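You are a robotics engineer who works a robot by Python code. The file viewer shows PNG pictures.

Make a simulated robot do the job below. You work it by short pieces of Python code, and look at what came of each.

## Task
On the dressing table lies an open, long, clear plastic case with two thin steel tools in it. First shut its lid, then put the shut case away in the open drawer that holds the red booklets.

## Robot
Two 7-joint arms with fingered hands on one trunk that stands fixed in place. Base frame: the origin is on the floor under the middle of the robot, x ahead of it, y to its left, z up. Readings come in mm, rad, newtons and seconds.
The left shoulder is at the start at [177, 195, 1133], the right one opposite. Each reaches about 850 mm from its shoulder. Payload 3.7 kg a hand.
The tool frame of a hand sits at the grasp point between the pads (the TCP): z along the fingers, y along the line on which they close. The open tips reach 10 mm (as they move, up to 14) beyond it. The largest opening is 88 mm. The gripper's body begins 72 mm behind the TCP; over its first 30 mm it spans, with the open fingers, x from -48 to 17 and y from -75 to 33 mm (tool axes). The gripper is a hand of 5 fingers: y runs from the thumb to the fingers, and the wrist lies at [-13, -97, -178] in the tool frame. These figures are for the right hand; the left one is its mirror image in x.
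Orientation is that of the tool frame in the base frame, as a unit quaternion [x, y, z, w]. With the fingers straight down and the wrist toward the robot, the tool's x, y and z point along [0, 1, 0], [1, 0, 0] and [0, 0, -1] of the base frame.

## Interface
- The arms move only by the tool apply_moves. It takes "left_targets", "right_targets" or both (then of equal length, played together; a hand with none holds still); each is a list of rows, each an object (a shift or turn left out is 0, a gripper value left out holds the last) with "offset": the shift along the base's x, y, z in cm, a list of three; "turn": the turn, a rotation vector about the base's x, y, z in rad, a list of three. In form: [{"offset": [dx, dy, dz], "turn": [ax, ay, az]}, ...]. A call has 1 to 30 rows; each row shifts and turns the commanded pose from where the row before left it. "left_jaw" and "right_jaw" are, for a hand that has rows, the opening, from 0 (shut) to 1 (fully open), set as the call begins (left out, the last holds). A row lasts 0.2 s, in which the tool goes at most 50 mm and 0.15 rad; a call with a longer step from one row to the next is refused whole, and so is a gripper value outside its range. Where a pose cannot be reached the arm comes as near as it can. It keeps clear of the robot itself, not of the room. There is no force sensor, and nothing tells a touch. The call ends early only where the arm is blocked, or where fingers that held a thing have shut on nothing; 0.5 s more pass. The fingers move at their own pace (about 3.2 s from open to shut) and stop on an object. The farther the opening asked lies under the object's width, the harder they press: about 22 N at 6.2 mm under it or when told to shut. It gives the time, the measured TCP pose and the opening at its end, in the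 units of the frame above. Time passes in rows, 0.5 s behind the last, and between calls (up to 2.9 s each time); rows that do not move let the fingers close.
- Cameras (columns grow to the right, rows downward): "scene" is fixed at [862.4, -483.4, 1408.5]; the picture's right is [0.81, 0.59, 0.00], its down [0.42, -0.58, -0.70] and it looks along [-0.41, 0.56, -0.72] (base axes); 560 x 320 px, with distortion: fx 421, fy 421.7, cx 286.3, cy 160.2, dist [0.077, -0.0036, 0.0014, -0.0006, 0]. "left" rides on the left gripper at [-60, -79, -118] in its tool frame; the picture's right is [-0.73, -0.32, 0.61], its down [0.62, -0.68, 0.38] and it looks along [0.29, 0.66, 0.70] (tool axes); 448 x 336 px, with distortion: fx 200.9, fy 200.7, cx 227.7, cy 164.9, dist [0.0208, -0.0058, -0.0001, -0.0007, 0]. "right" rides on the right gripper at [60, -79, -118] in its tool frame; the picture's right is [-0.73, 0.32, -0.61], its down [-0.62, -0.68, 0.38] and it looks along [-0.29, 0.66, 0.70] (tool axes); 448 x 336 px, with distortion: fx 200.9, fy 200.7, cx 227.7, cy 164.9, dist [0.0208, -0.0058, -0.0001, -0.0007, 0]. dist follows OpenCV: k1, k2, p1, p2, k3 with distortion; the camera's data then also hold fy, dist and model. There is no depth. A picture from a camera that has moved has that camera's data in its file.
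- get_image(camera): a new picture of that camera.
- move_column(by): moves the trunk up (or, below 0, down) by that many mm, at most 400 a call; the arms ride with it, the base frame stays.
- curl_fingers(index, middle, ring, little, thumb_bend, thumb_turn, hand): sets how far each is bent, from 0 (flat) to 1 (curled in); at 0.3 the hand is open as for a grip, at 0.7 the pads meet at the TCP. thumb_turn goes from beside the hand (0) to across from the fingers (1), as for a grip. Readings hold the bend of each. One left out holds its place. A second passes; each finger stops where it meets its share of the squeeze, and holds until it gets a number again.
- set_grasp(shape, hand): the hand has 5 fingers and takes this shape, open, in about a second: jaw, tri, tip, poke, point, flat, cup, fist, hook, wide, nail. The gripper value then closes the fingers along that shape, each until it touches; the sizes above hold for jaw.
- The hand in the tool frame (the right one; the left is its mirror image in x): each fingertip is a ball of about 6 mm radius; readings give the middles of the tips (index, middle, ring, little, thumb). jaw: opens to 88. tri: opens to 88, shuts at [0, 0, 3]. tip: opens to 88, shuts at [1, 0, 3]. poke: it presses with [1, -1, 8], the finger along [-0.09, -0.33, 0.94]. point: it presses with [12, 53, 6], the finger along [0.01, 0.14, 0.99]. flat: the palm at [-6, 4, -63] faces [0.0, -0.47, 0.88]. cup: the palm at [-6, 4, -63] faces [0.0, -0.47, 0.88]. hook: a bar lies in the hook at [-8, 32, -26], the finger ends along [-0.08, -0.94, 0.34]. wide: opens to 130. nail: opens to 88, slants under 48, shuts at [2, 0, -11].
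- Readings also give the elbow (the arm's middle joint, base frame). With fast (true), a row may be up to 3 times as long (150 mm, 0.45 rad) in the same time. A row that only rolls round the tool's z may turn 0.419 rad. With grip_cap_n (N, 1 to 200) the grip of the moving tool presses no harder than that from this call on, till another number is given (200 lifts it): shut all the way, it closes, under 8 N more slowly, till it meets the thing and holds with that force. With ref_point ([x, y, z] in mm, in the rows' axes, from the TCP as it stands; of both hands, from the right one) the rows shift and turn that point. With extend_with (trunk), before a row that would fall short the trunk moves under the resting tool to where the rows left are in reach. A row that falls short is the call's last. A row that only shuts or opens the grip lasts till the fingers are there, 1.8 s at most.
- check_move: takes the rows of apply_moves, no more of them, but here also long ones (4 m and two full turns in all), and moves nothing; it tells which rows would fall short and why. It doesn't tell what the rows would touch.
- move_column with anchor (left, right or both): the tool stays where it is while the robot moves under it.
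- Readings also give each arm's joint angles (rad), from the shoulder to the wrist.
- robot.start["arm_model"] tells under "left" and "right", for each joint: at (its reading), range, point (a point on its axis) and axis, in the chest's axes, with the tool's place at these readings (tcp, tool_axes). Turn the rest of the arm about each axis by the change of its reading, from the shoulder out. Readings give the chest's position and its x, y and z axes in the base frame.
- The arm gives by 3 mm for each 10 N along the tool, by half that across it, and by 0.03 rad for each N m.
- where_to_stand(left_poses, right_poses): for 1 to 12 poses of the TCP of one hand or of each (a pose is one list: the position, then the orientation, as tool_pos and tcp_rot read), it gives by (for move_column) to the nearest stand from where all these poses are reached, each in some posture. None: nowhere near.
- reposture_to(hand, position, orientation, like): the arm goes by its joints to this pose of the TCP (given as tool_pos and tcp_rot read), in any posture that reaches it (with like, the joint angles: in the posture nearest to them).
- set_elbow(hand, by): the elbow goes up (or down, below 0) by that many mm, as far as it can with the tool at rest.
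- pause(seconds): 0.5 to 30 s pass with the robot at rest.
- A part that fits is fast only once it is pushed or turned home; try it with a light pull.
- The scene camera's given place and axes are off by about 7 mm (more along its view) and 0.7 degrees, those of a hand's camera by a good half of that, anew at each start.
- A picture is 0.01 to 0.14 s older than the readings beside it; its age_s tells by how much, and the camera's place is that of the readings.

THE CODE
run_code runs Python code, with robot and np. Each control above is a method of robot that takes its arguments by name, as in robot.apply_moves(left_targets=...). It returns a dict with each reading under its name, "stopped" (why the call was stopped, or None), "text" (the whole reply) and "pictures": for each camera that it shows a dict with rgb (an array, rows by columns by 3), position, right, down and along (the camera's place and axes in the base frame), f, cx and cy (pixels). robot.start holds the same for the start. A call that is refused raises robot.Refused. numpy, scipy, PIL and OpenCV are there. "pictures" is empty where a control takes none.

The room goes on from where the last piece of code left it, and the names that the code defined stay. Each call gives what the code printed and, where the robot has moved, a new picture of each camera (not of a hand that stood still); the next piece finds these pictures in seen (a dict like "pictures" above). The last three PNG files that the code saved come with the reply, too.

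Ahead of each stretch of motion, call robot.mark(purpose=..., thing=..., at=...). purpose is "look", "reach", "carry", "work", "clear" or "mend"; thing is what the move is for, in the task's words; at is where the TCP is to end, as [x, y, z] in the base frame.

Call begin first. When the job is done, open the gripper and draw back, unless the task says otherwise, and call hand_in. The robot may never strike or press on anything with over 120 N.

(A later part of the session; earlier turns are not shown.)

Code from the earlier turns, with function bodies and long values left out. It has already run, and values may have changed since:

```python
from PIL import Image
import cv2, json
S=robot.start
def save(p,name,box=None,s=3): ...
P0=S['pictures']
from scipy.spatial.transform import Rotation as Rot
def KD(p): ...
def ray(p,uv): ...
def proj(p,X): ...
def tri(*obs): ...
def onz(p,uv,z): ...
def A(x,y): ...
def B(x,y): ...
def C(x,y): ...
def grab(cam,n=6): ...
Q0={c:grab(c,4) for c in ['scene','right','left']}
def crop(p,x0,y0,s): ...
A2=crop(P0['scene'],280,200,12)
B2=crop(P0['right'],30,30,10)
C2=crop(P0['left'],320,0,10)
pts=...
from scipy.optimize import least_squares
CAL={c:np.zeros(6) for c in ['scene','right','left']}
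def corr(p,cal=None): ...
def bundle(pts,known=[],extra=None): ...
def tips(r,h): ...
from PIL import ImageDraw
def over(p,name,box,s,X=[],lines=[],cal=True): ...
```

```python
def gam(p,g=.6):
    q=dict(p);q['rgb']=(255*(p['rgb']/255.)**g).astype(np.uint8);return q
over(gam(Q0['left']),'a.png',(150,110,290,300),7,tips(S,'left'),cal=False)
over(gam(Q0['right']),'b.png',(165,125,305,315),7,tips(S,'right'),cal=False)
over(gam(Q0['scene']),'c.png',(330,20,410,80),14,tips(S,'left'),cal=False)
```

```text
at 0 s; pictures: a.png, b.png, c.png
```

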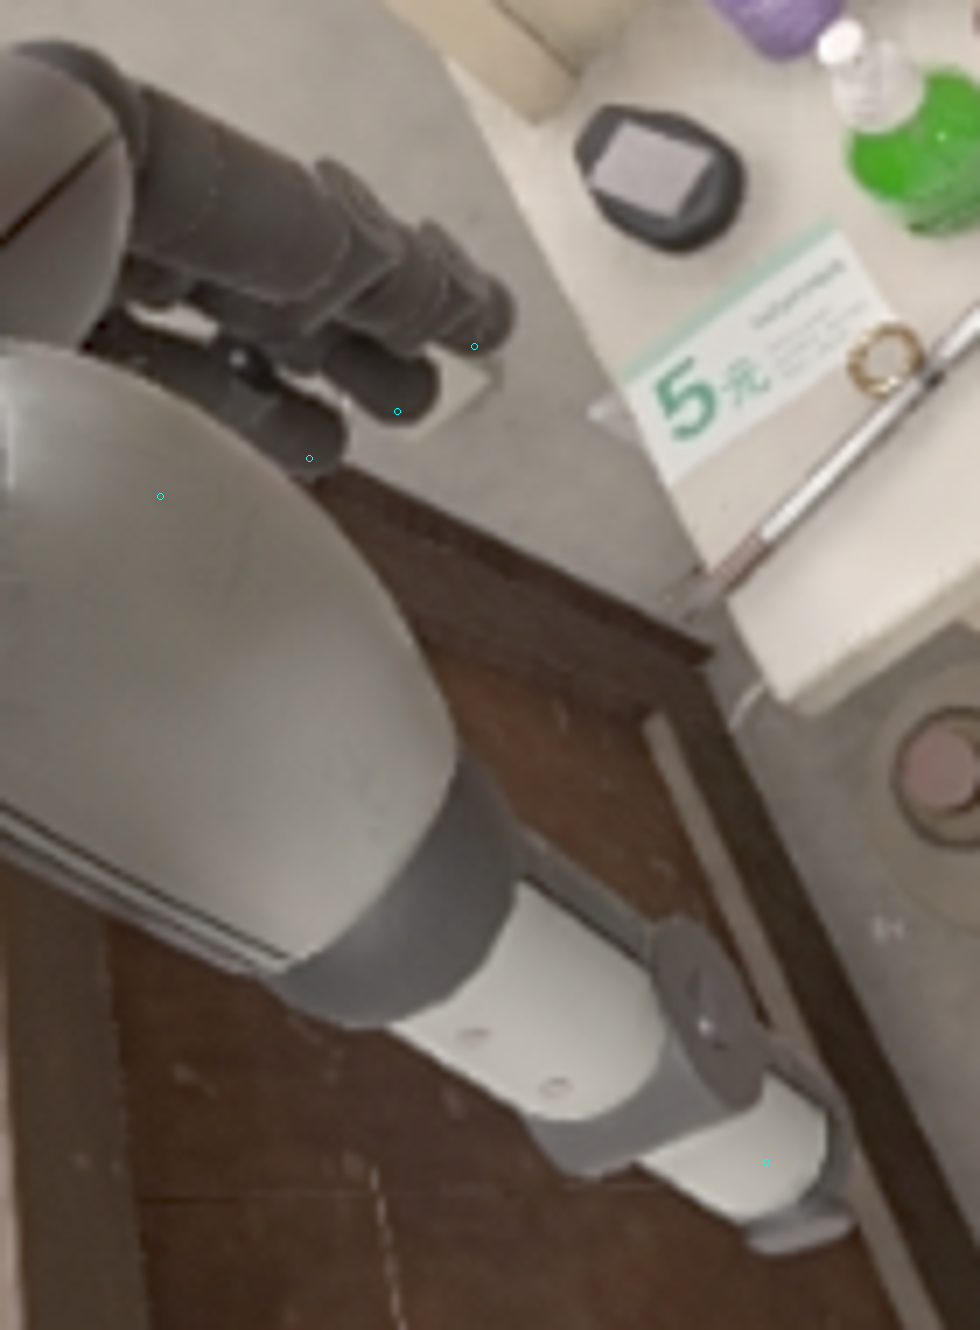

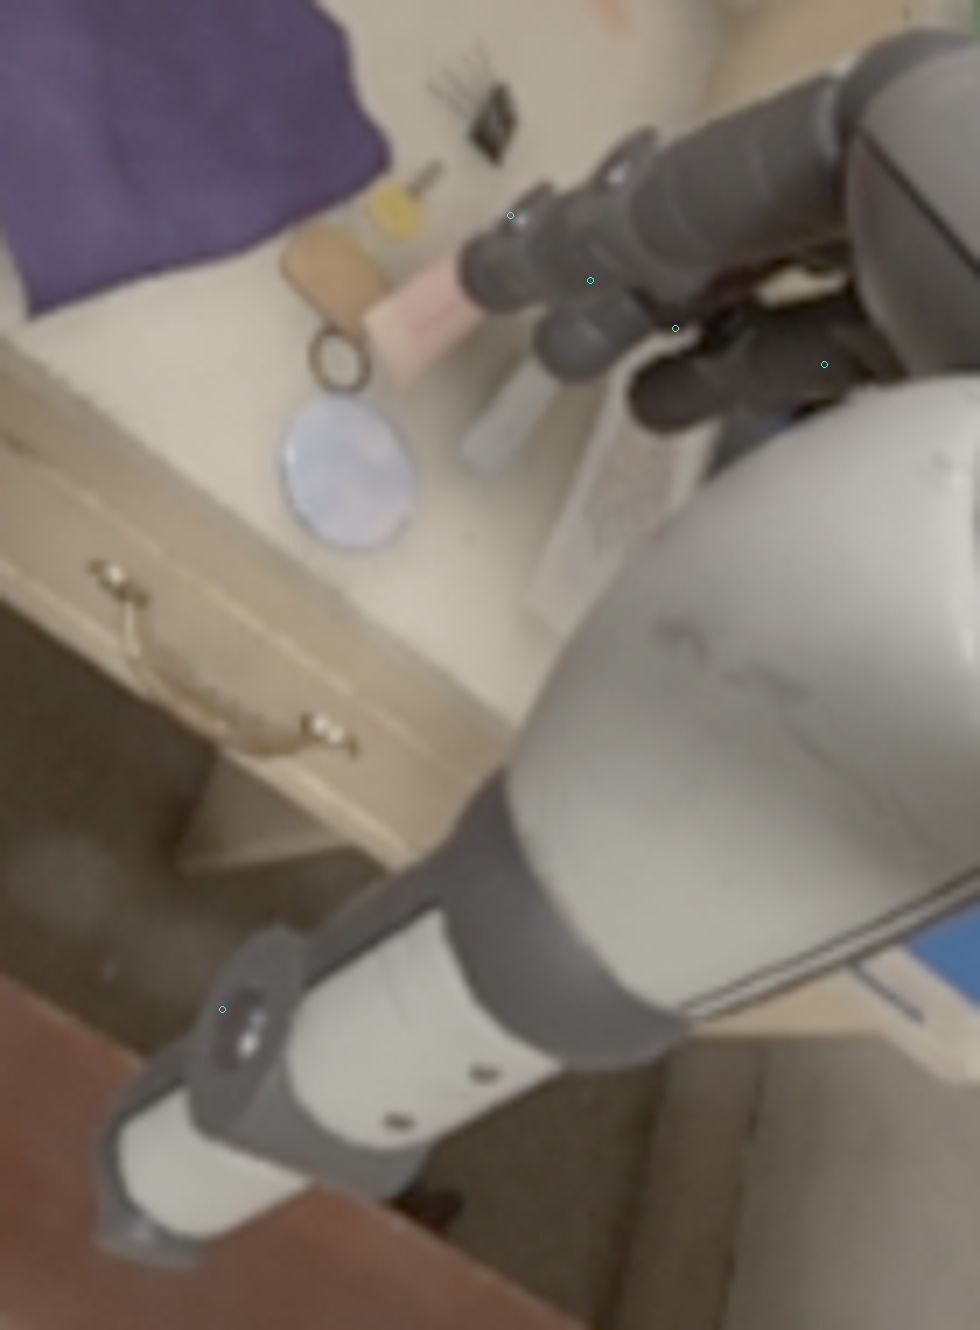

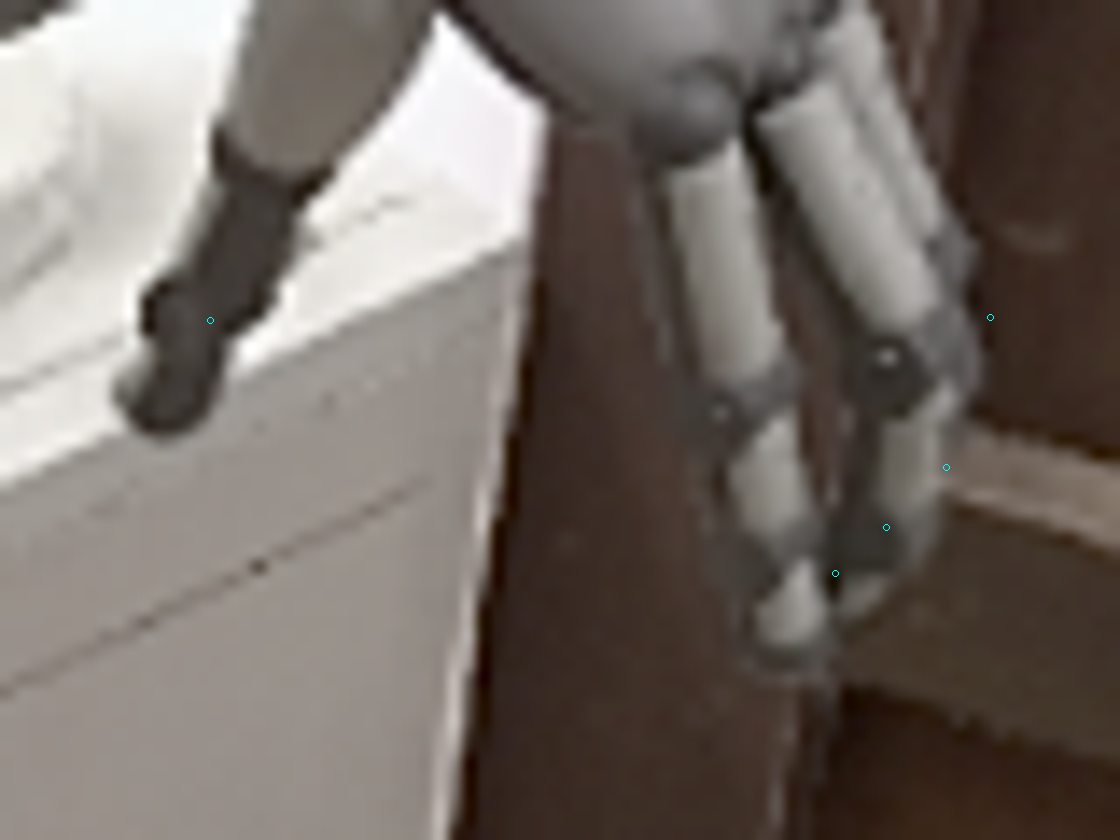

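```python
La=crop(P0['left'],150,110,7);Rb=crop(P0['right'],165,125,7);Sc=crop(P0['scene'],330,20,14);Sr=crop(P0['scene'],60,140,8)
JAW=np.array([[5.3,48.7,2.3],[-9.1,49.7,2.6],[-22.7,50.6,-.2],[-35.8,48,-15.6],[0,-50.2,1]])
def tw(r,h,loc): return np.array(r[h+'_tool_pos'])+Rot.from_quat(r[h+'_tcp_rot']).apply(loc)
tl=tw(S,'left',JAW*[-1,1,1]);tr=tw(S,'right',JAW)
known=[(tl[0],La(474,314),1),(tl[1],La(398,384),1),(tl[2],La(306,434),1),(tl[4],La(785,1180),3),
(tr[0],Rb(502,271),1),(tr[1],Rb(577,340),1),(tr[2],Rb(668,393),1),(tr[4],Rb(168,1192),3),
(tl[4],Sc(166,386),.7),(tl[0],Sc(790,630),.8),
(tr[3],Sr(416,610),.8),(tr[2],Sr(542,630),.8),(tr[1],Sr(618,577),.8),(tr[0],Sr(698,505),.8)]
def bundle(pts,known=[],extra=None,show=True):
    names=list(pts);X0=np.array([tri(*pts[n])[0] for n in names]);cams=list(CAL)
    sig={'scene':[6,6,10,.01,.01,.01],'right':[4,4,6,.006,.006,.006],'left':[4,4,6,.006,.006,.006]}
    def f(v):
        cal={c:v[6*i:6*i+6]*sig[c] for i,c in enumerate(cams)};X=v[18:].reshape(-1,3);r=list(v[:18]);cache={}
        def cp(p):
            if id(p) not in cache: cache[id(p)]=corr(p,cal)
            return cache[id(p)]
        for n,x in zip(names,X):
            for p,uv in pts[n]: r+=list((proj(cp(p),x)[0]-uv)/.5)
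        for x,(p,uv),s in known: r+=list((proj(cp(p),x)[0]-uv)/s)
        zs=[x[2] for n,x in zip(names,X) if n.startswith('T ')]
        r+=list((np.array(zs)-np.mean(zs))/.7)
        if extra: r+=list(extra(dict(zip(names,X))))
        return np.array(r)
    s=least_squares(f,np.r_[np.zeros(18),X0.ravel()],loss='soft_l1',f_scale=2)
    for i,c in enumerate(cams): CAL[c]=s.x[6*i:6*i+6]*sig[c]; print(c,CAL[c][:3],np.degrees(CAL[c][3:]).round(2).tolist())
    out=dict(zip(names,s.x[18:].reshape(-1,3)))
    if show:
        for n in names: print(n,out[n],[round(float(np.linalg.norm(proj(corr(p),out[n])[0]-uv)),1) for p,uv in pts[n]])
        print([(proj(corr(p),x)[0]-uv).round(1).tolist() for x,(p,uv),s in known])
    return out
G=bundle(pts,known)
save(gam(Q0['scene'],.8),'a.png',(205,120,385,280),7)
save(gam(Q0['left'],.8),'b.png',(290,90,448,336),5)
save(gam(Q0['right'],.8),'c.png',(0,40,140,250),6)
```

```text
scene [-0.9 -6.5 -4.8] [0.14, 0.29, 0.55]
right [ 2.3 -6.9  6.2] [0.07, -0.12, -0.35]
left [-1.3  3.3  5. ] [-0.01, 0.27, 0.09]
pinktool end [742.6  53.8 763.1] [0.5, 0.5, 0.5]
pinktool neck [707.8  49.7 762.5] [0.4, 0.6, 0.4]
needle tip [664.5  43.5 760.3] [0.1, 0.1]
T corner [652.4 247.7 760.6] [0.4, 0.3]
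T speck [701.9  23.7 761. ] [0.1, 0.1]
lid top left [706.  -38.1 817.3] [0.2, 0.3, 0.2]
tool1 tip [665.7 -49.8 765.6] [0.4, 0.3, 0.2]
tool2 tip [679.6 -49.6 765.5] [0.3, 0.2, 0.3]
tool1 loop [ 665.5 -158.7  766.6] [0.4, 0.4]
tool2 loop [ 679.3 -157.7  765. ] [0.2, 0.2]
front left top [651.7 -38.6 772.3] [0.0, 0.8, 0.6]
back left top [693.  -38.3 773.4] [0.8, 0.9, 0.4]
front right top [ 649.5 -170.4  771.2] [0.4, 0.4]
back right top [ 695.6 -172.4  776.6] [0.2, 0.2]
lid top right [ 706.  -172.2  818.1] [0.1, 0.1]
pink sachet c [775.8  36.1 763.3] [0.3, 0.5, 0.7]
pink sachet d [780.7  10.7 764.4] [0.2, 0.2]
T red sachet [826.8  10.6 761.2] [0.3, 0.2]
basket bot left [794.7 -33.7 760.9] [0.7, 0.6]
basket top left [794.7 -36.7 853.6] [0.9, 0.3, 0.5]
basket top front [ 718.9 -143.6  849. ] [0.1, 0.1]
basket top right [ 790.3 -192.9  850.3] [0.1, 0.1]
basket top back [864.  -88.6 854. ] [0.9, 1.5]
lilac cap [ 754.1 -136.8  849. ] [0.2, 0.2]
green cap [ 778.8 -160.5  862.2] [0.0, 0.0]
white cap [ 801.  -135.8  853.2] [0.7, 0.9]
black cap [ 770.2 -109.1  850.8] [0.3, 0.3]
booklet corner [605.3 150.2 666.7] [0.6, 0.4]
[[0.2, 0.6], [-0.4, 0.1], [0.2, 0.4], [-0.7, -4.2], [-0.5, 0.0], [0.2, -0.4], [-0.2, -0.6], [1.3, -7.0], [0.4, 0.2], [-0.3, 0.2], [0.0, 0.6], [-0.4, -0.3], [-0.2, -0.5], [-1.1, -0.1]]
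at 0 s; pictures: a.png, b.png, c.png
```

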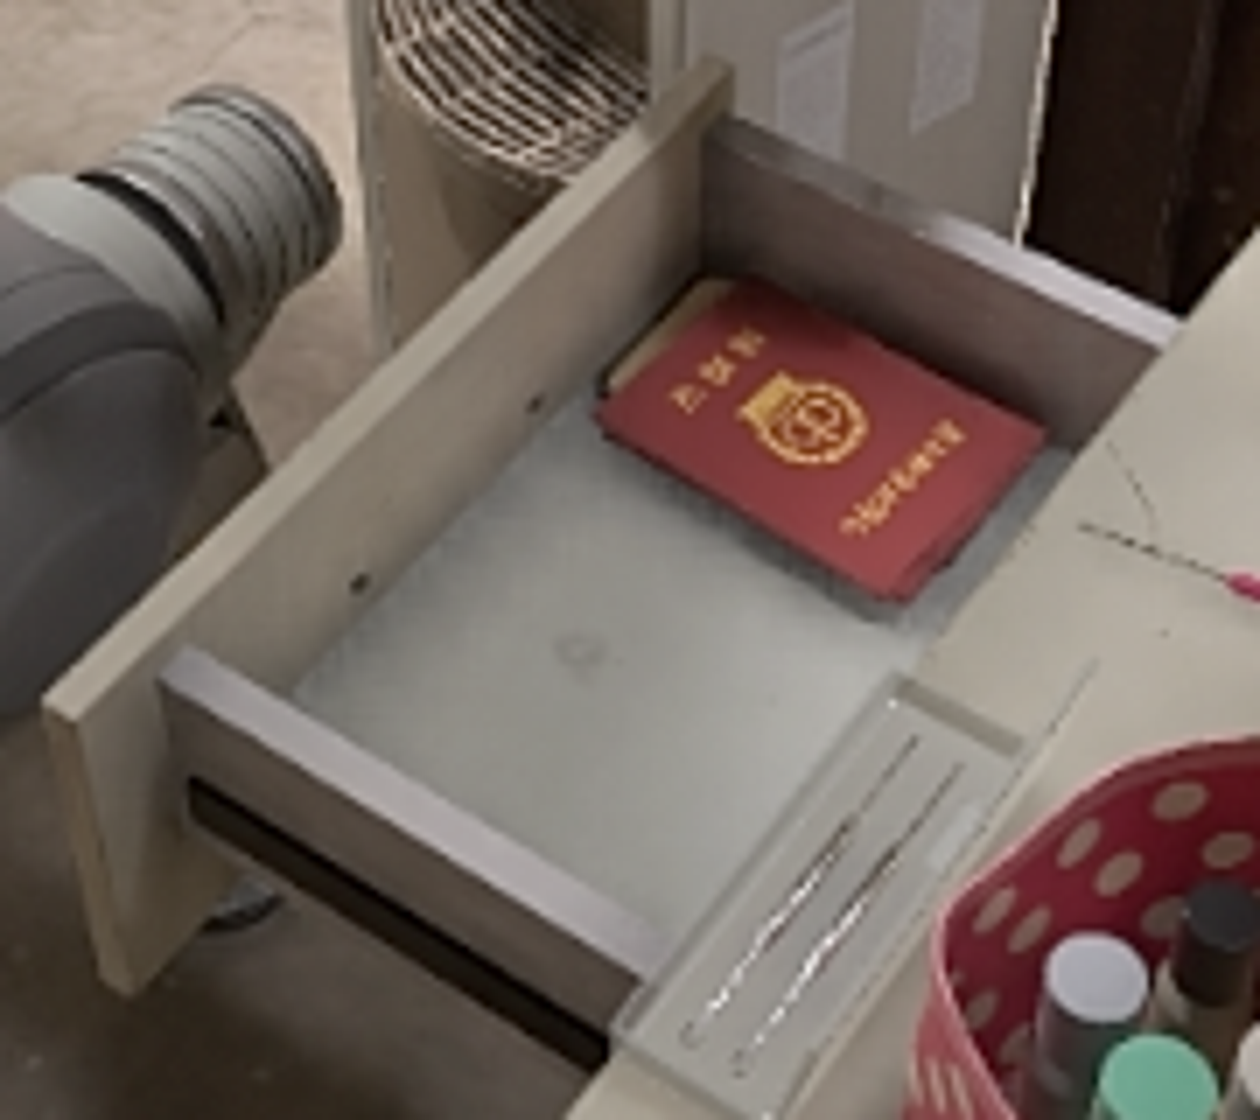

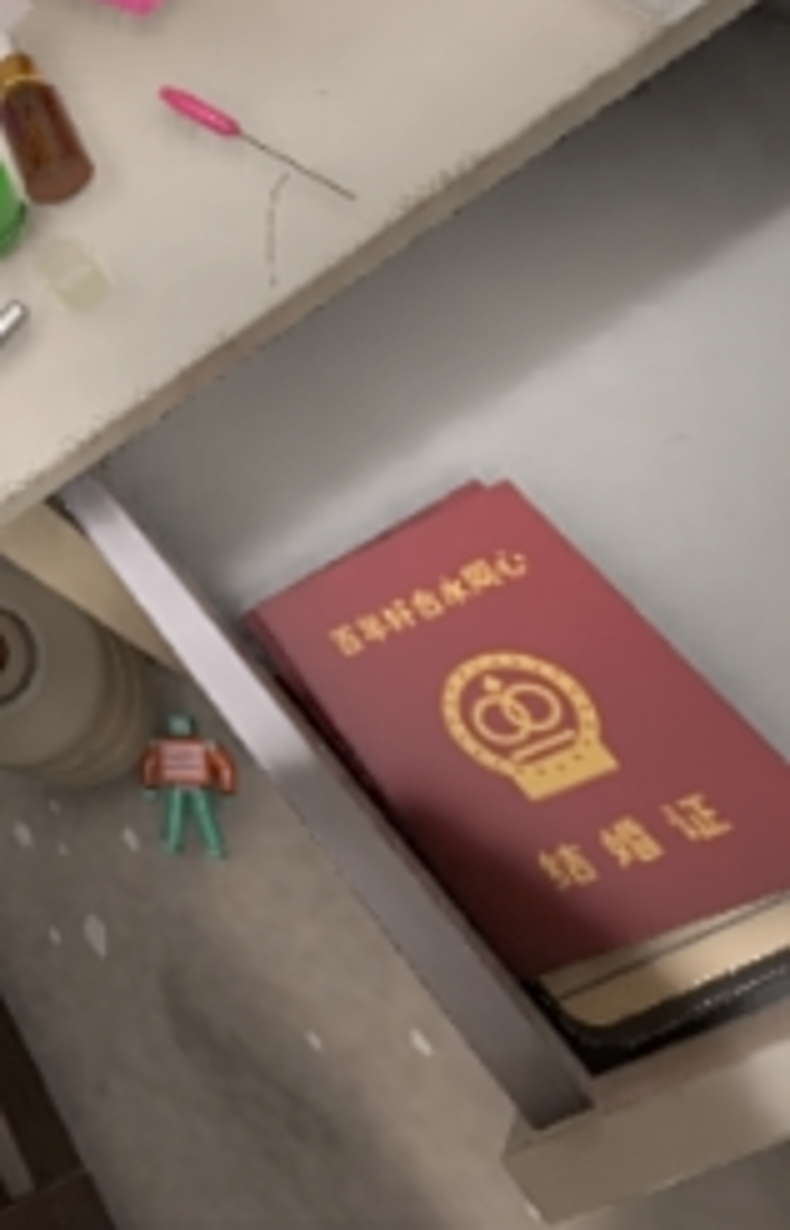

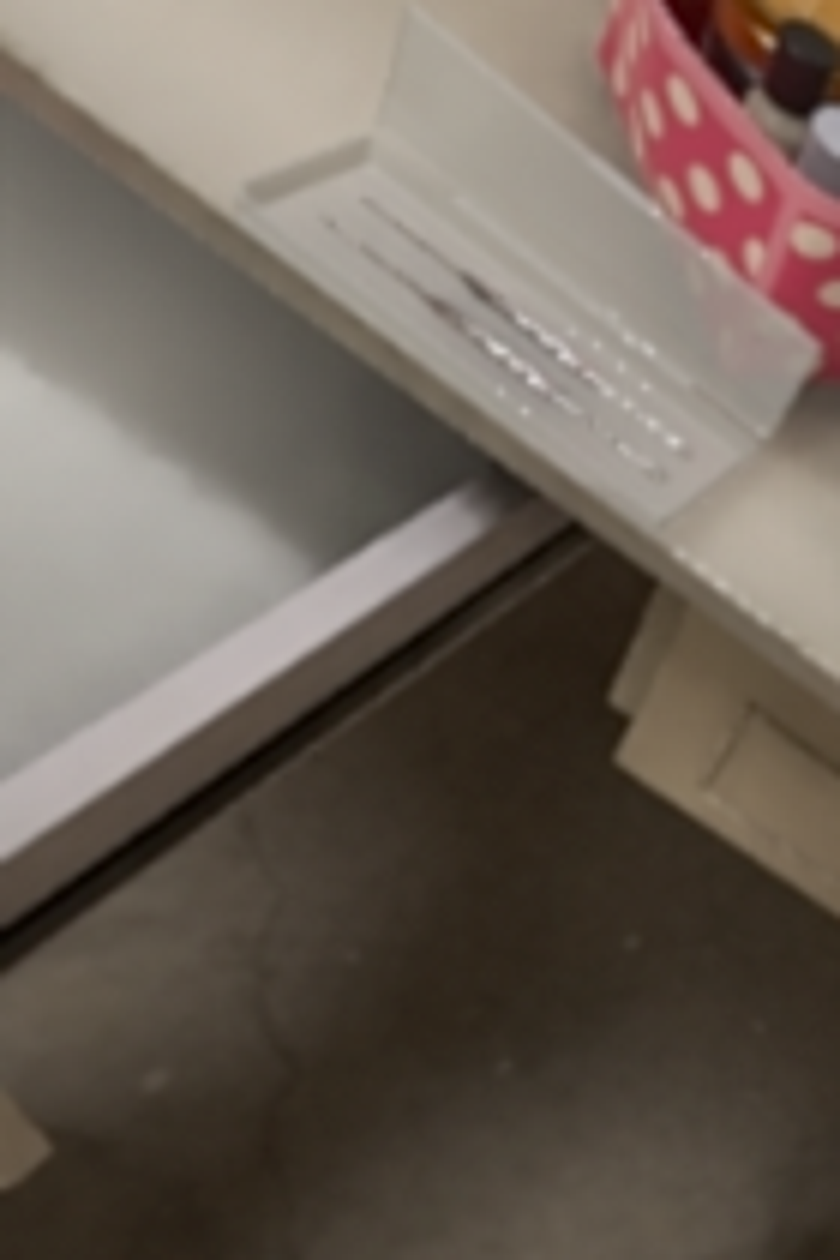

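```python
def T(*obs): return tri(*[(corr(p),uv) for p,uv in obs])
def Z(o,z): return onz(corr(o[0]),o[1],z)
def OX(o,x):
    a,d=ray(corr(o[0]),o[1]);return a+d*(x-a[0])/d[0]
a=crop(P0['scene'],205,120,7);b=crop(P0['left'],290,90,5);c=crop(P0['right'],0,40,6)
print('left wall front inner',T(a(703,128),b(593,1108)))
print('left wall front outer',T(a(722,112),b(535,1130)))
print('front panel top inner L',T(a(733,68),b(502,1162)))
print('front panel top outer L',T(a(708,57),b(545,1226)))
print('booklet top corner',T(a(885,597),b(505,480)))
print('emblem',T(a(815,425),b(515,712)))
for z in [710,715,720]: print('right wall',z,Z(a(190,645),z),Z(a(160,680),z),Z(a(665,935),z),Z(c(0,778),z),Z(c(0,862),z),Z(c(470,482),z))
print('panel R',Z(a(45,700),730),Z(a(75,718),730),T(a(130,995),c(52,1150)))
print('floor front',OX(a(290,692),458),OX(a(570,405),458))
print('table edge',Z(a(570,1115),760.7),Z(a(925,660),760.7),Z(a(1250,240),760.7),Z(c(0,45),760.7),Z(c(840,675),760.7),Z(b(0,500),760.7),Z(b(700,5),760.7))
print('booklet',Z(a(597,412),667),Z(a(900,600),665),Z(a(745,278),667))
print('basket bottom front/right',Z(A2(648,975),760.7),Z(B(965,622),760.7))
```

```text
left wall front inner (array([459.4, 160.1, 719.7]), [0.0, 0.0])
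left wall front outer (array([459.1, 173.8, 716.7]), [0.5, 0.5])
front panel top inner L (array([457.3, 183. , 729.7]), [0.6, 0.6])
front panel top outer L (array([445.6, 184. , 728.3]), [0.2, 0.2])
booklet top corner (array([598.9,  58.3, 665.2]), [0.0, 0.0])
emblem (array([541.3, 107.4, 665.8]), [0.4, 0.4])
right wall 710 [ 454.  -108.9  710. ] [ 455.1 -123.8  710. ] [ 625.5 -109.5  710. ] [ 510.3 -109.5  710. ] [ 494.5 -125.7  710. ] [ 654.4 -110.6  710. ]
right wall 715 [ 456.9 -111.6  715. ] [ 458.  -126.4  715. ] [ 627.2 -112.1  715. ] [ 509.3 -111.3  715. ] [ 493.6 -127.3  715. ] [ 651.8 -112.4  715. ]
right wall 720 [ 459.8 -114.2  720. ] [ 460.9 -128.9  720. ] [ 628.8 -114.8  720. ] [ 508.3 -113.2  720. ] [ 492.8 -128.9  720. ] [ 649.1 -114.2  720. ]
panel R [ 444.4 -158.   730. ] [ 455.6 -157.8  730. ] (array([ 456. , -159.2,  583.7]), [0.7, 0.7])
floor front [458.  -73.3 650.4] [458.   81.5 646.3]
table edge [ 651.4 -190.8  760.7] [652.5 -23.  760.7] [652.3 177.6 760.7] [649.6  23.2 760.7] [ 650.6 -239.8  760.7] [651.4 186.  760.7] [649.5 -45.9 760.7]
booklet [478.2  69.  667. ] [603.4  60.2 665. ] [484.7 151.7 667. ]
basket bottom front/right [ 719.  -147.2  760.7] [ 792.  -196.5  760.7]
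at 0 s; pictures: none, as the robot has not moved
```

```python
for uv in [(700,680),(706,610),(735,570),(800,520),(870,455),(950,390),(1030,345),(1120,315),(1200,303)]:
    print('rim',Z(A2(*uv),851))
sc=crop(P0['scene'],0,0,1)
for z in [800,850,900,950]:
    print(z,[Z(sc(*uv),z) for uv in [(247,28),(300,68),(367,35)]])
def R0(*d): return {'offset':[v/10 for v in d]}
r=robot.check_move(left_targets=[R0(110,-280,-100),R0(8,0,-55),R0(-60,0,-32),R0(50,-8,0),R0(0,0,-12),R0(0,0,40),R0(-110,75,0),R0(0,0,-152)])
print(r['text'])
save(gam(Q0['scene'],.8),'a.png',(200,0,420,200),5)
```

```text
rim [ 723.2 -154.6  851. ]
rim [ 718.7 -145.3  851. ]
rim [ 718.8 -137.9  851. ]
rim [ 721.9 -126.5  851. ]
rim [ 724.5 -112.4  851. ]
rim [728.2 -97.2 851. ]
rim [733.5 -84.5 851. ]
rim [741.  -73.2 851. ]
rim [748.9 -65.1 851. ]
800 [array([106.1, 382.2, 800. ]), array([347.9, 300.7, 800. ]), array([412.1, 546.5, 800. ])]
850 [array([167.3, 312.1, 850. ]), array([389.5, 237.2, 850. ]), array([448.5, 463. , 850. ])]
900 [array([228.6, 241.9, 900. ]), array([431.1, 173.6, 900. ]), array([484.9, 379.5, 900. ])]
950 [array([289.8, 171.7, 950. ]), array([472.7, 110.1, 950. ]), array([521.3, 296. , 950. ])]
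every row is in reach
left fingertips at the last pose, as now bent (base frame): [[612.0, -23.0, 656.0], [613.0, -9.0, 655.0], [613.0, 5.0, 658.0], [611.0, 18.0, 674.0], [513.0, -18.0, 657.0]]
at 0 s; pictures: scene, a.png
```

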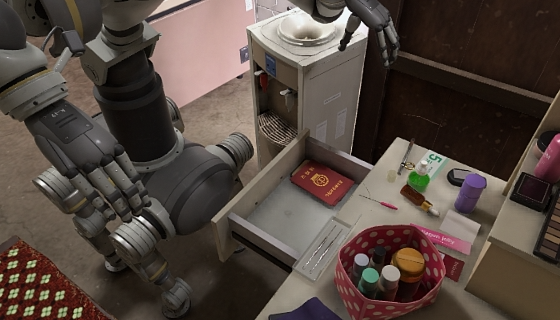

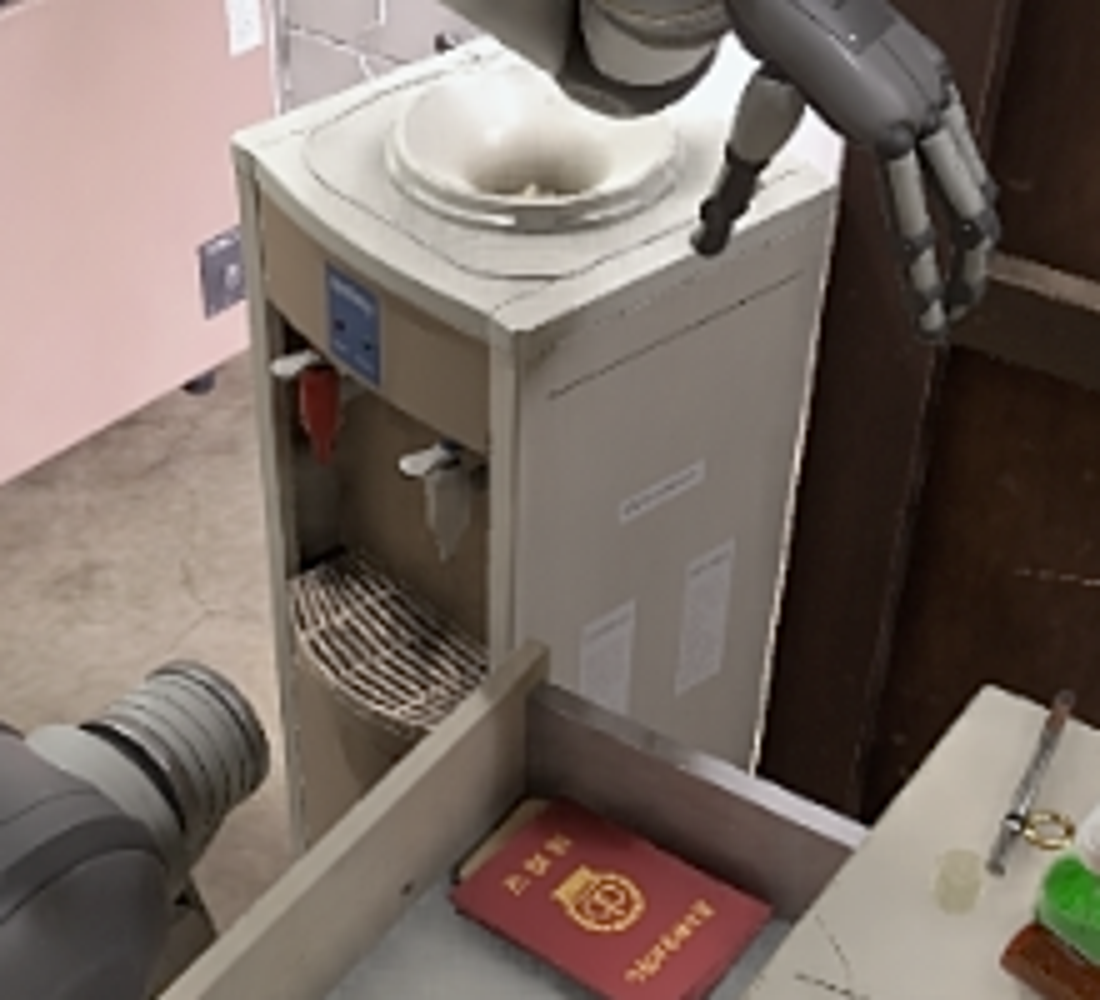

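```python
from scipy.spatial.transform import Slerp
from scipy.interpolate import PchipInterpolator
DOWN=Rot.from_matrix(np.array([[0,1,0],[1,0,0],[0,0,-1.]]).T)
def ori(pitch=0,yaw=0): return Rot.from_euler('z',yaw,degrees=True)*Rot.from_euler('y',-pitch,degrees=True)*DOWN
cmd={'p':np.array(S['left_tool_pos'],float),'R':Rot.from_quat(S['left_tcp_rot'])}
def rows_of(poses):
    p,R=cmd['p'],cmd['R'];rows=[]
    for q,Q in poses:
        rows.append({'offset':((np.array(q)-p)/10).tolist(),'turn':(Q*R.inv()).as_rotvec().tolist()});p,R=np.array(q,float),Q
    return rows
def path(way,R1,n):
    W=np.vstack([cmd['p']]+[np.array(w,float) for w in way]);s=np.r_[0,np.cumsum(np.linalg.norm(np.diff(W,axis=0),axis=1))];s/=s[-1]
    f=PchipInterpolator(s,W);sl=Slerp([0,1],Rot.concatenate([cmd['R'],R1]))
    u=np.arange(1,n+1)/n;u=np.clip(.25*u+.75*(3*u**2-2*u**3),0,1)
    return [(f(t),sl(t)) for t in u]
def play(poses,**kw):
    global last
    last=robot.apply_moves(left_targets=rows_of(poses),**kw)
    cmd['p'],cmd['R']=np.array(poses[-1][0],float),poses[-1][1]
    print('stopped',last['stopped'],'cmd',cmd['p'],'roterr',np.degrees((Rot.from_quat(last['left_tcp_rot'])*cmd['R'].inv()).as_rotvec()))
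    for k in last:
        if k.startswith('left_') or k in('t','chest position'): print(k,last[k])
    print('tips',tips(last,'left').round(1).tolist())
    return last
R15=ori(15)
IDX=np.array([-5.2,35.5,6.])
goal=np.array([712,-70,858])-R15.apply(IDX)
poses=path([[630,30,925],goal],R15,12)
print(goal,robot.check_move(left_targets=rows_of(poses))['text'])
robot.mark(purpose='reach',thing='lid of the clear plastic case',at=goal.tolist())
r1=play(poses,left_jaw=0.68)
Q1={c:dict(grab(c,3),cam=c) for c in ['scene','right','left']}
def case_lines(ang=105,dx=0,dy=0):
    x0,x1,y0,y1=651+dx,694+dx,-172+dy,-38+dy;hx,hz=694.5+dx,774
    tx,tz=hx-45*np.cos(np.radians(ang)),hz+45*np.sin(np.radians(ang))
    return [[(x0,y0,772.5),(x0,y1,772.5),(x1,y1,772.5),(x1,y0,772.5),(x0,y0,772.5)],[(hx,y0,hz),(tx,y0,tz),(tx,y1,tz),(hx,y1,hz)]]
over(Q1['left'],'a.png',(0,0,448,336),3,tips(r1,'left'),case_lines())
save(Q1['left'],'b.png',(160,90,400,300),5)
over(Q1['scene'],'c.png',(260,120,460,320),5,tips(r1,'left'))
```

```text
[676.2 -64.8 854.6] every row is in reach
left fingertips at the last pose, as now bent (base frame): [[723.0, -70.0, 865.0], [725.0, -56.0, 865.0], [724.0, -42.0, 867.0], [718.0, -29.0, 882.0], [627.0, -65.0, 841.0]]
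stopped None cmd [676.2 -64.8 854.6] roterr [ 0.   0.1 -0.1]
t 2.9
left_tool_pos [675.2, -65.4, 854.7]
left_tcp_rot [0.702, 0.701, 0.092, 0.092]
left_finger_gap 61.8
left_shape jaw
left_bend [0.43, 0.43, 0.42, 0.43, 0.41, 0.99]
left_fingertips [[-5.3, 36.0, 4.3], [9.6, 36.3, 2.9], [22.8, 37.0, -0.1], [36.0, 36.8, -11.4], [-0.3, -36.1, 2.8]]
left_joint angles [1.281, 0.173, -1.134, 1.754, 0.009, -1.567, 1.14]
left_elbow [432.4, 226.3, 919.5]
chest position [159.6, -0.3, 1141.9]
tips [[711.1, -70.8, 859.8], [711.0, -55.9, 861.3], [711.0, -42.7, 864.3], [707.9, -29.4, 875.2], [641.0, -65.6, 842.7]]
at 3 s; pictures: scene, left, a.png, b.png, c.png
```

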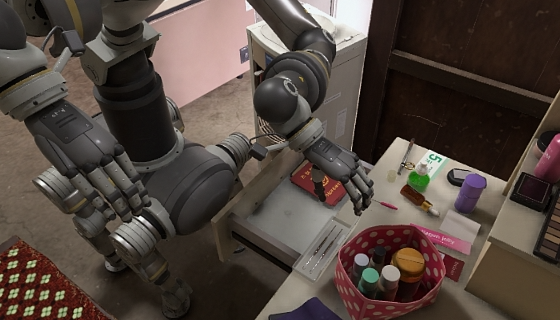

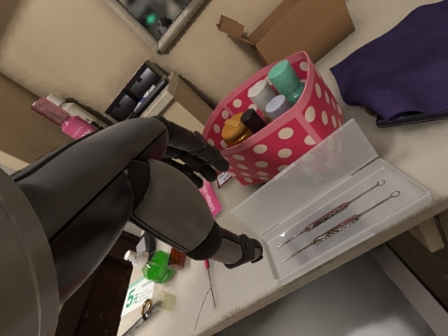

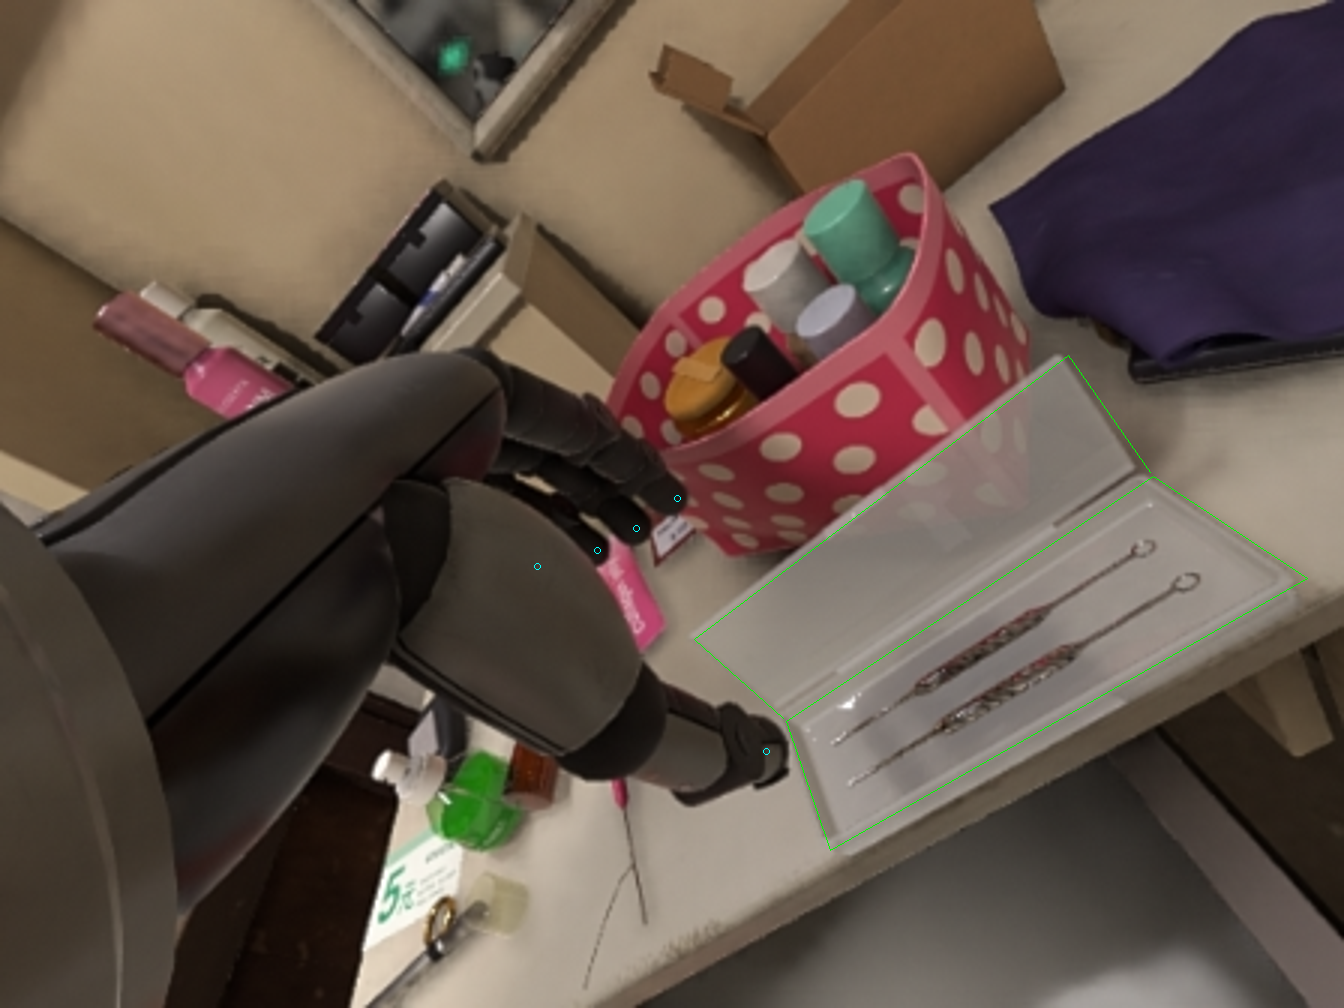

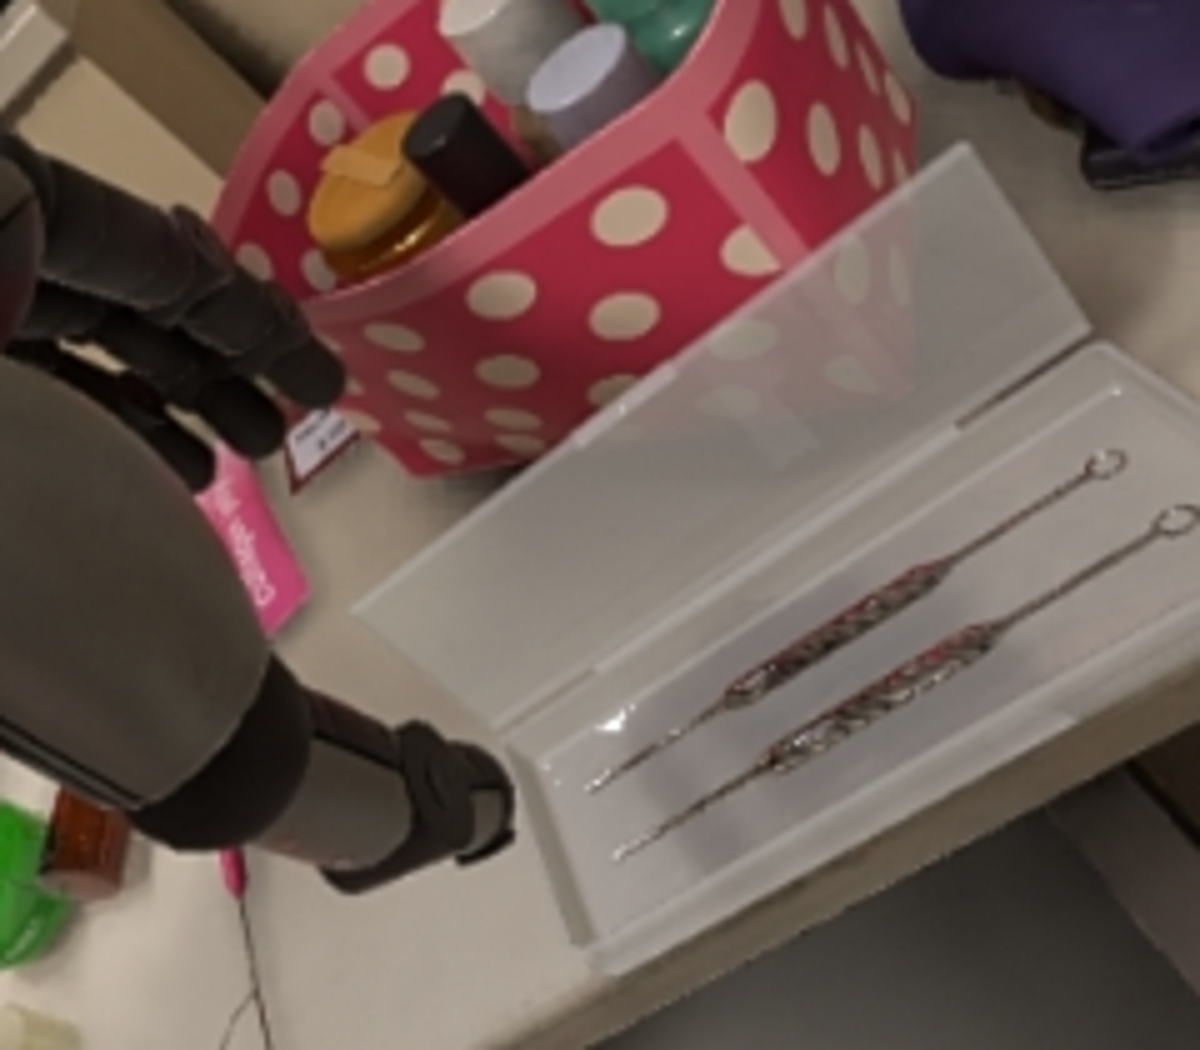

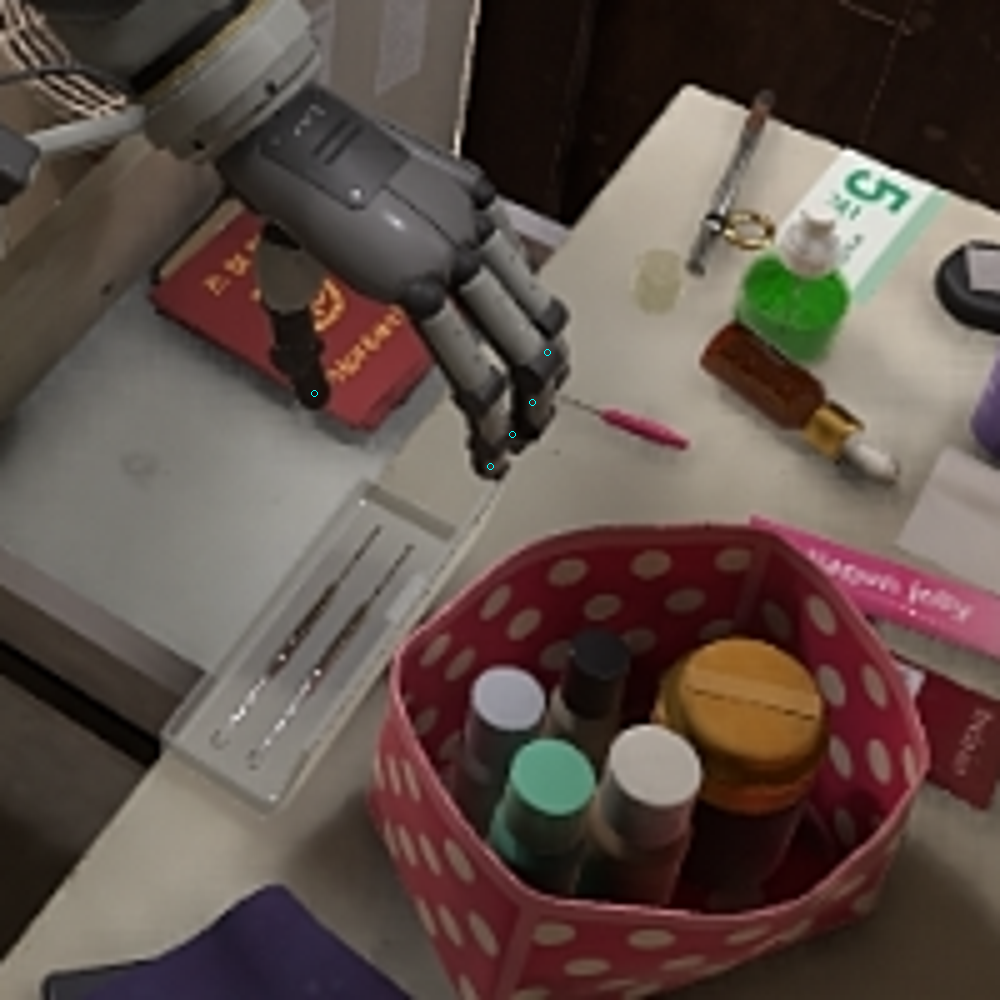

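```python
D=crop(Q1['left'],160,90,5);D3=crop(Q1['left'],0,0,3)
pts['lid top left'].append(D(351,610));pts['lid top right'].append(D(965,142))
pts['tool1 tip'].append(D(611,860));pts['tool2 tip'].append(D(584,793))
pts['tool1 loop'].append(D(1176,520));pts['tool2 loop'].append(D(1106,463))
pts['lilac cap'].append(D(577,70));pts['black cap'].append(D(438,126))
pts['needle tip'].append(D3(646,924));pts['basket bot left'].append(D(418,478))
pts['T red sachet'].append(D(292,492));pts['pink sachet d'].append(D(310,600));pts['pinktool neck'].append(D(237,897))
pts['lid hinge left']=[B2(325,310),C2(735,752),D(494,728)]
pts['lid hinge right']=[B2(977,826),D(1092,327)]
pts['front left top'].append(D(582,962))
pts['back left top'].append(D(503,745))
t1=tips(r1,'left');S1=crop(Q1['scene'],260,120,5)
known2=known+[(t1[0],D(316,377),1),(t1[1],D(255,428),1),(t1[0],S1(490,464),.8),(t1[4],S1(313,393),.8)]
G=bundle(pts,known2)
# rim by two views
rimS=np.array([A2(*uv)[1] for uv in [(706,610),(735,570),(800,520),(870,455),(950,390),(1030,345),(1120,315),(1200,303)]])
f=PchipInterpolator(np.arange(8),rimS);cand=f(np.linspace(0,7,200))
for uv in [(660,85),(600,125),(530,178),(460,227),(400,270),(340,292)]:
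    best=min([T(D(*uv),(P0['scene'],tuple(c))) for c in cand],key=lambda t:t[1][0]);print('rim',best)
save(gam(Q1['left'],.8),'b.png',(270,150,448,300),7)
```

```text
scene [-0.1 -6.5 -4.9] [0.17, 0.22, 0.44]
right [ 2.2 -6.6  6.4] [0.21, -0.08, -0.25]
left [0.2 3.8 3.9] [0.11, 0.09, -0.18]
pinktool end [742.4  53.2 765. ] [0.5, 0.4, 0.4]
pinktool neck [707.6  49.  764.6] [0.4, 0.5, 0.3, 0.1]
needle tip [663.9  43.  762.6] [0.4, 0.2, 0.2]
T corner [651.5 246.2 762.7] [0.6, 0.5]
T speck [701.7  23.1 763. ] [0.1, 0.1]
lid top left [706.1 -38.6 818.9] [0.3, 0.2, 0.2, 0.2]
tool1 tip [665.8 -50.  767.9] [0.3, 0.6, 0.1, 0.5]
tool2 tip [679.7 -49.8 767.7] [0.5, 0.4, 0.2, 0.4]
tool1 loop [ 666.5 -157.8  767.2] [1.0, 0.1, 0.2]
tool2 loop [ 680.2 -157.8  767.3] [0.5, 0.5, 0.3]
front left top [651.3 -39.3 773.1] [0.4, 1.4, 0.1, 0.7]
back left top [693.4 -39.1 775.2] [1.0, 0.6, 0.6, 0.4]
front right top [ 649.8 -170.4  772.4] [0.4, 0.4]
back right top [ 695.9 -172.3  777.9] [0.2, 0.2]
lid top right [ 706.4 -171.7  818.8] [0.2, 0.3, 0.1]
pink sachet c [775.7  35.6 765.2] [0.3, 0.5, 0.7]
pink sachet d [779.9  10.5 765.6] [0.3, 0.8, 1.0]
T red sachet [827.2  10.4 763.7] [0.2, 0.4, 0.8]
basket bot left [794.9 -34.2 762.6] [0.8, 0.7, 0.2]
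basket top left [794.6 -37.  855.3] [0.9, 0.3, 0.5]
basket top front [ 719.1 -143.6  850.1] [0.1, 0.1]
basket top right [ 790.4 -192.8  851.5] [0.1, 0.1]
basket top back [863.8 -88.7 855.6] [0.9, 1.5]
lilac cap [ 754.2 -136.8  849.8] [0.1, 0.4, 0.2]
green cap [ 779.  -160.5  863.3] [0.0, 0.0]
white cap [ 801.  -135.8  854.6] [0.7, 0.9]
black cap [ 770.3 -109.7  853.2] [0.4, 0.5, 0.2]
booklet corner [605.2 148.8 669.1] [0.7, 0.4]
lid hinge left [697.6 -38.5 775.8] [0.6, 0.1, 0.5]
lid hinge right [ 696.8 -171.5  776.9] [0.5, 0.2]
[[-0.7, 0.5], [-1.2, -0.0], [-0.6, 0.1], [-3.5, -5.4], [-0.5, 0.1], [0.2, -0.3], [-0.1, -0.5], [1.3, -6.6], [0.7, 0.5], [-0.0, 0.7], [-0.2, 0.5], [-0.6, -0.4], [-0.4, -0.6], [-1.2, -0.2], [1.5, 0.8], [0.3, 0.4], [0.1, 0.8], [0.2, 0.4]]
rim (array([ 719.6, -142.6,  855.6]), [0.0, 0.0])
rim (array([ 722. , -132.1,  855.8]), [0.1, 0.1])
rim (array([ 724.7, -118.2,  855.4]), [0.1, 0.1])
rim (array([ 727.9, -103.4,  855.5]), [0.0, 0.0])
rim (array([732.3, -89.6, 854.5]), [0.1, 0.1])
rim (array([740.6, -76.5, 855. ]), [0.0, 0.0])
at 3 s; pictures: b.png
```

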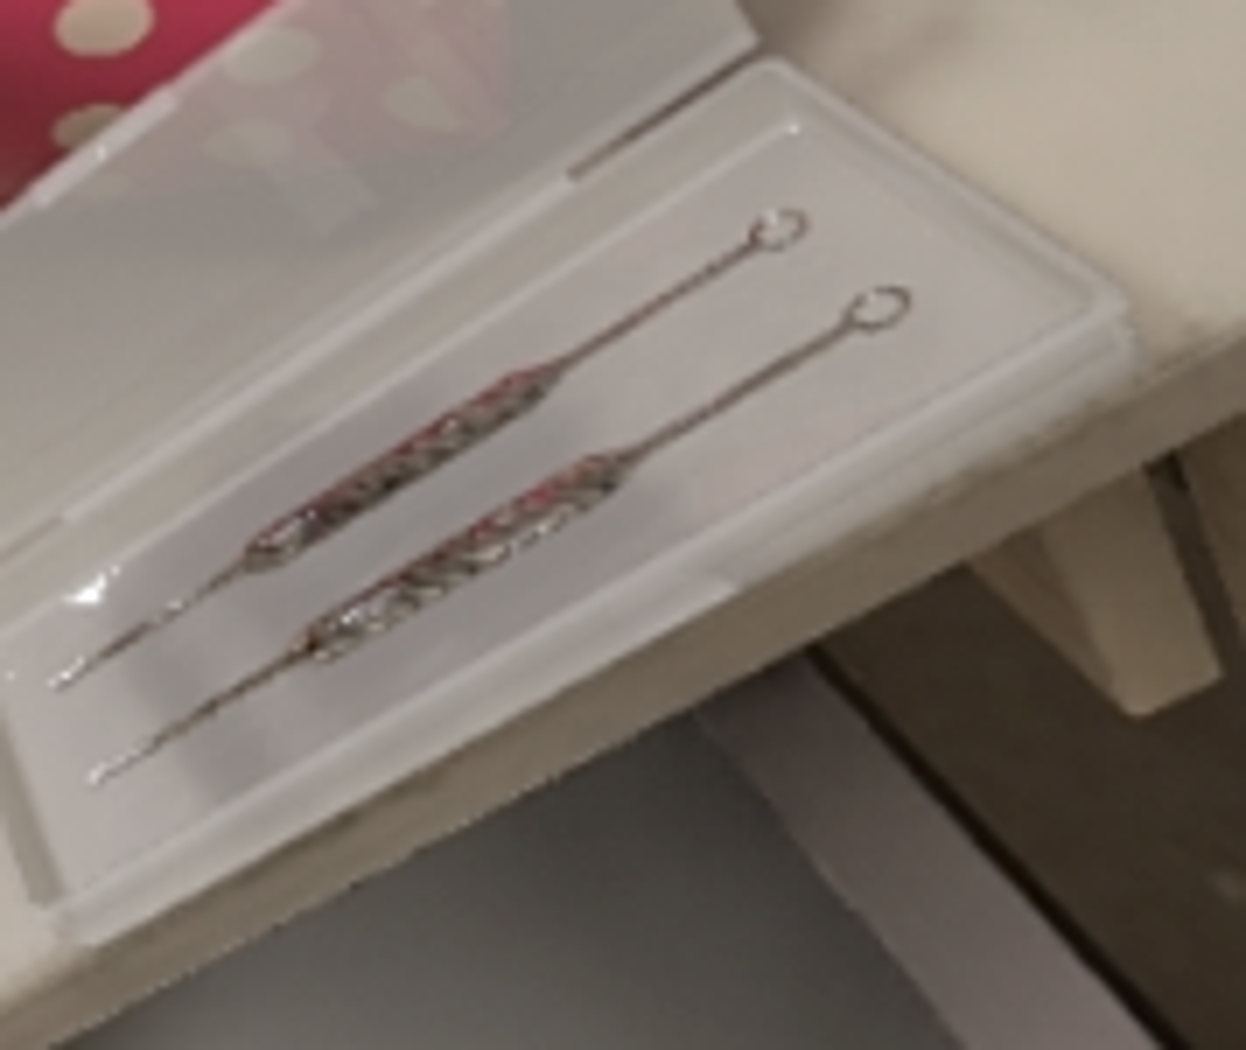

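```python
IDX=np.array([-5.3,36.0,4.0]);H=np.array([695.5,775.])
def arc(phi,r=40.5,y=-78): return np.array([H[0]-r*np.cos(np.radians(phi)),y,H[1]+r*np.sin(np.radians(phi))])
tipway=[(715,-73,851),(717.5,-76,838),(718,-78,824),(717.5,-78,814),(715,-78,811)]+[arc(p) for p in (113,108,103,98)]
poses=[(np.array(t,float)-R15.apply(IDX),R15) for t in tipway]
robot.mark(purpose='work',thing='lid of the clear plastic case',at=(arc(10,38)-R15.apply(IDX)).tolist())
r2=play(poses)
def look(r,ang=None,lb=(150,60,448,336),sb=(260,150,420,320)):
    Q={c:dict(grab(c,3),cam=c) for c in ['scene','right','left']}
    L=case_lines(ang) if ang is not None else []
    over(gam(Q['left'],.8),'a.png',lb,4,tips(r,'left'),L)
    over(gam(Q['scene'],.8),'b.png',sb,6,tips(r,'left'),L)
    over(gam(Q['right'],.8),'c.png',(0,0,170,150),7,[],[])
    return Q
def case_lines(ang=104,dx=0,dy=0):
    x0,x1,y0,y1=651.5+dx,694.5+dx,-171.7+dy,-38.6+dy;hx,hz=695.5+dx,775
    tx,tz=hx-45*np.cos(np.radians(ang)),hz+45*np.sin(np.radians(ang))
    return [[(x0,y0,774),(x0,y1,774),(x1,y1,774),(x1,y0,774),(x0,y0,774)],[(hx,y0,hz),(tx,y0,tz),(tx,y1,tz),(hx,y1,hz)]]
Q2=look(r2,88)
```

```text
stopped None cmd [665.3 -72.7 809.7] roterr [ 0.   0.1 -0.1]
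t 5.0
left_tool_pos [664.4, -74.2, 808.4]
left_tcp_rot [0.702, 0.701, 0.092, 0.092]
left_finger_gap 61.8
left_shape jaw
left_bend [0.43, 0.43, 0.42, 0.43, 0.41, 0.99]
left_fingertips [[-5.0, 36.0, 2.3], [9.6, 36.3, 2.9], [22.8, 37.0, -0.1], [36.0, 36.8, -11.4], [-0.3, -36.1, 2.8]]
left_joint angles [1.218, 0.168, -1.19, 1.703, -0.063, -1.497, 1.199]
left_elbow [417.0, 223.6, 903.0]
chest position [159.8, -0.3, 1141.8]
tips [[699.8, -79.3, 815.5], [700.2, -64.7, 815.0], [700.2, -51.5, 818.0], [697.1, -38.2, 828.9], [630.2, -74.4, 796.4]]
at 5 s; pictures: scene, left, a.png, b.png, c.png
```

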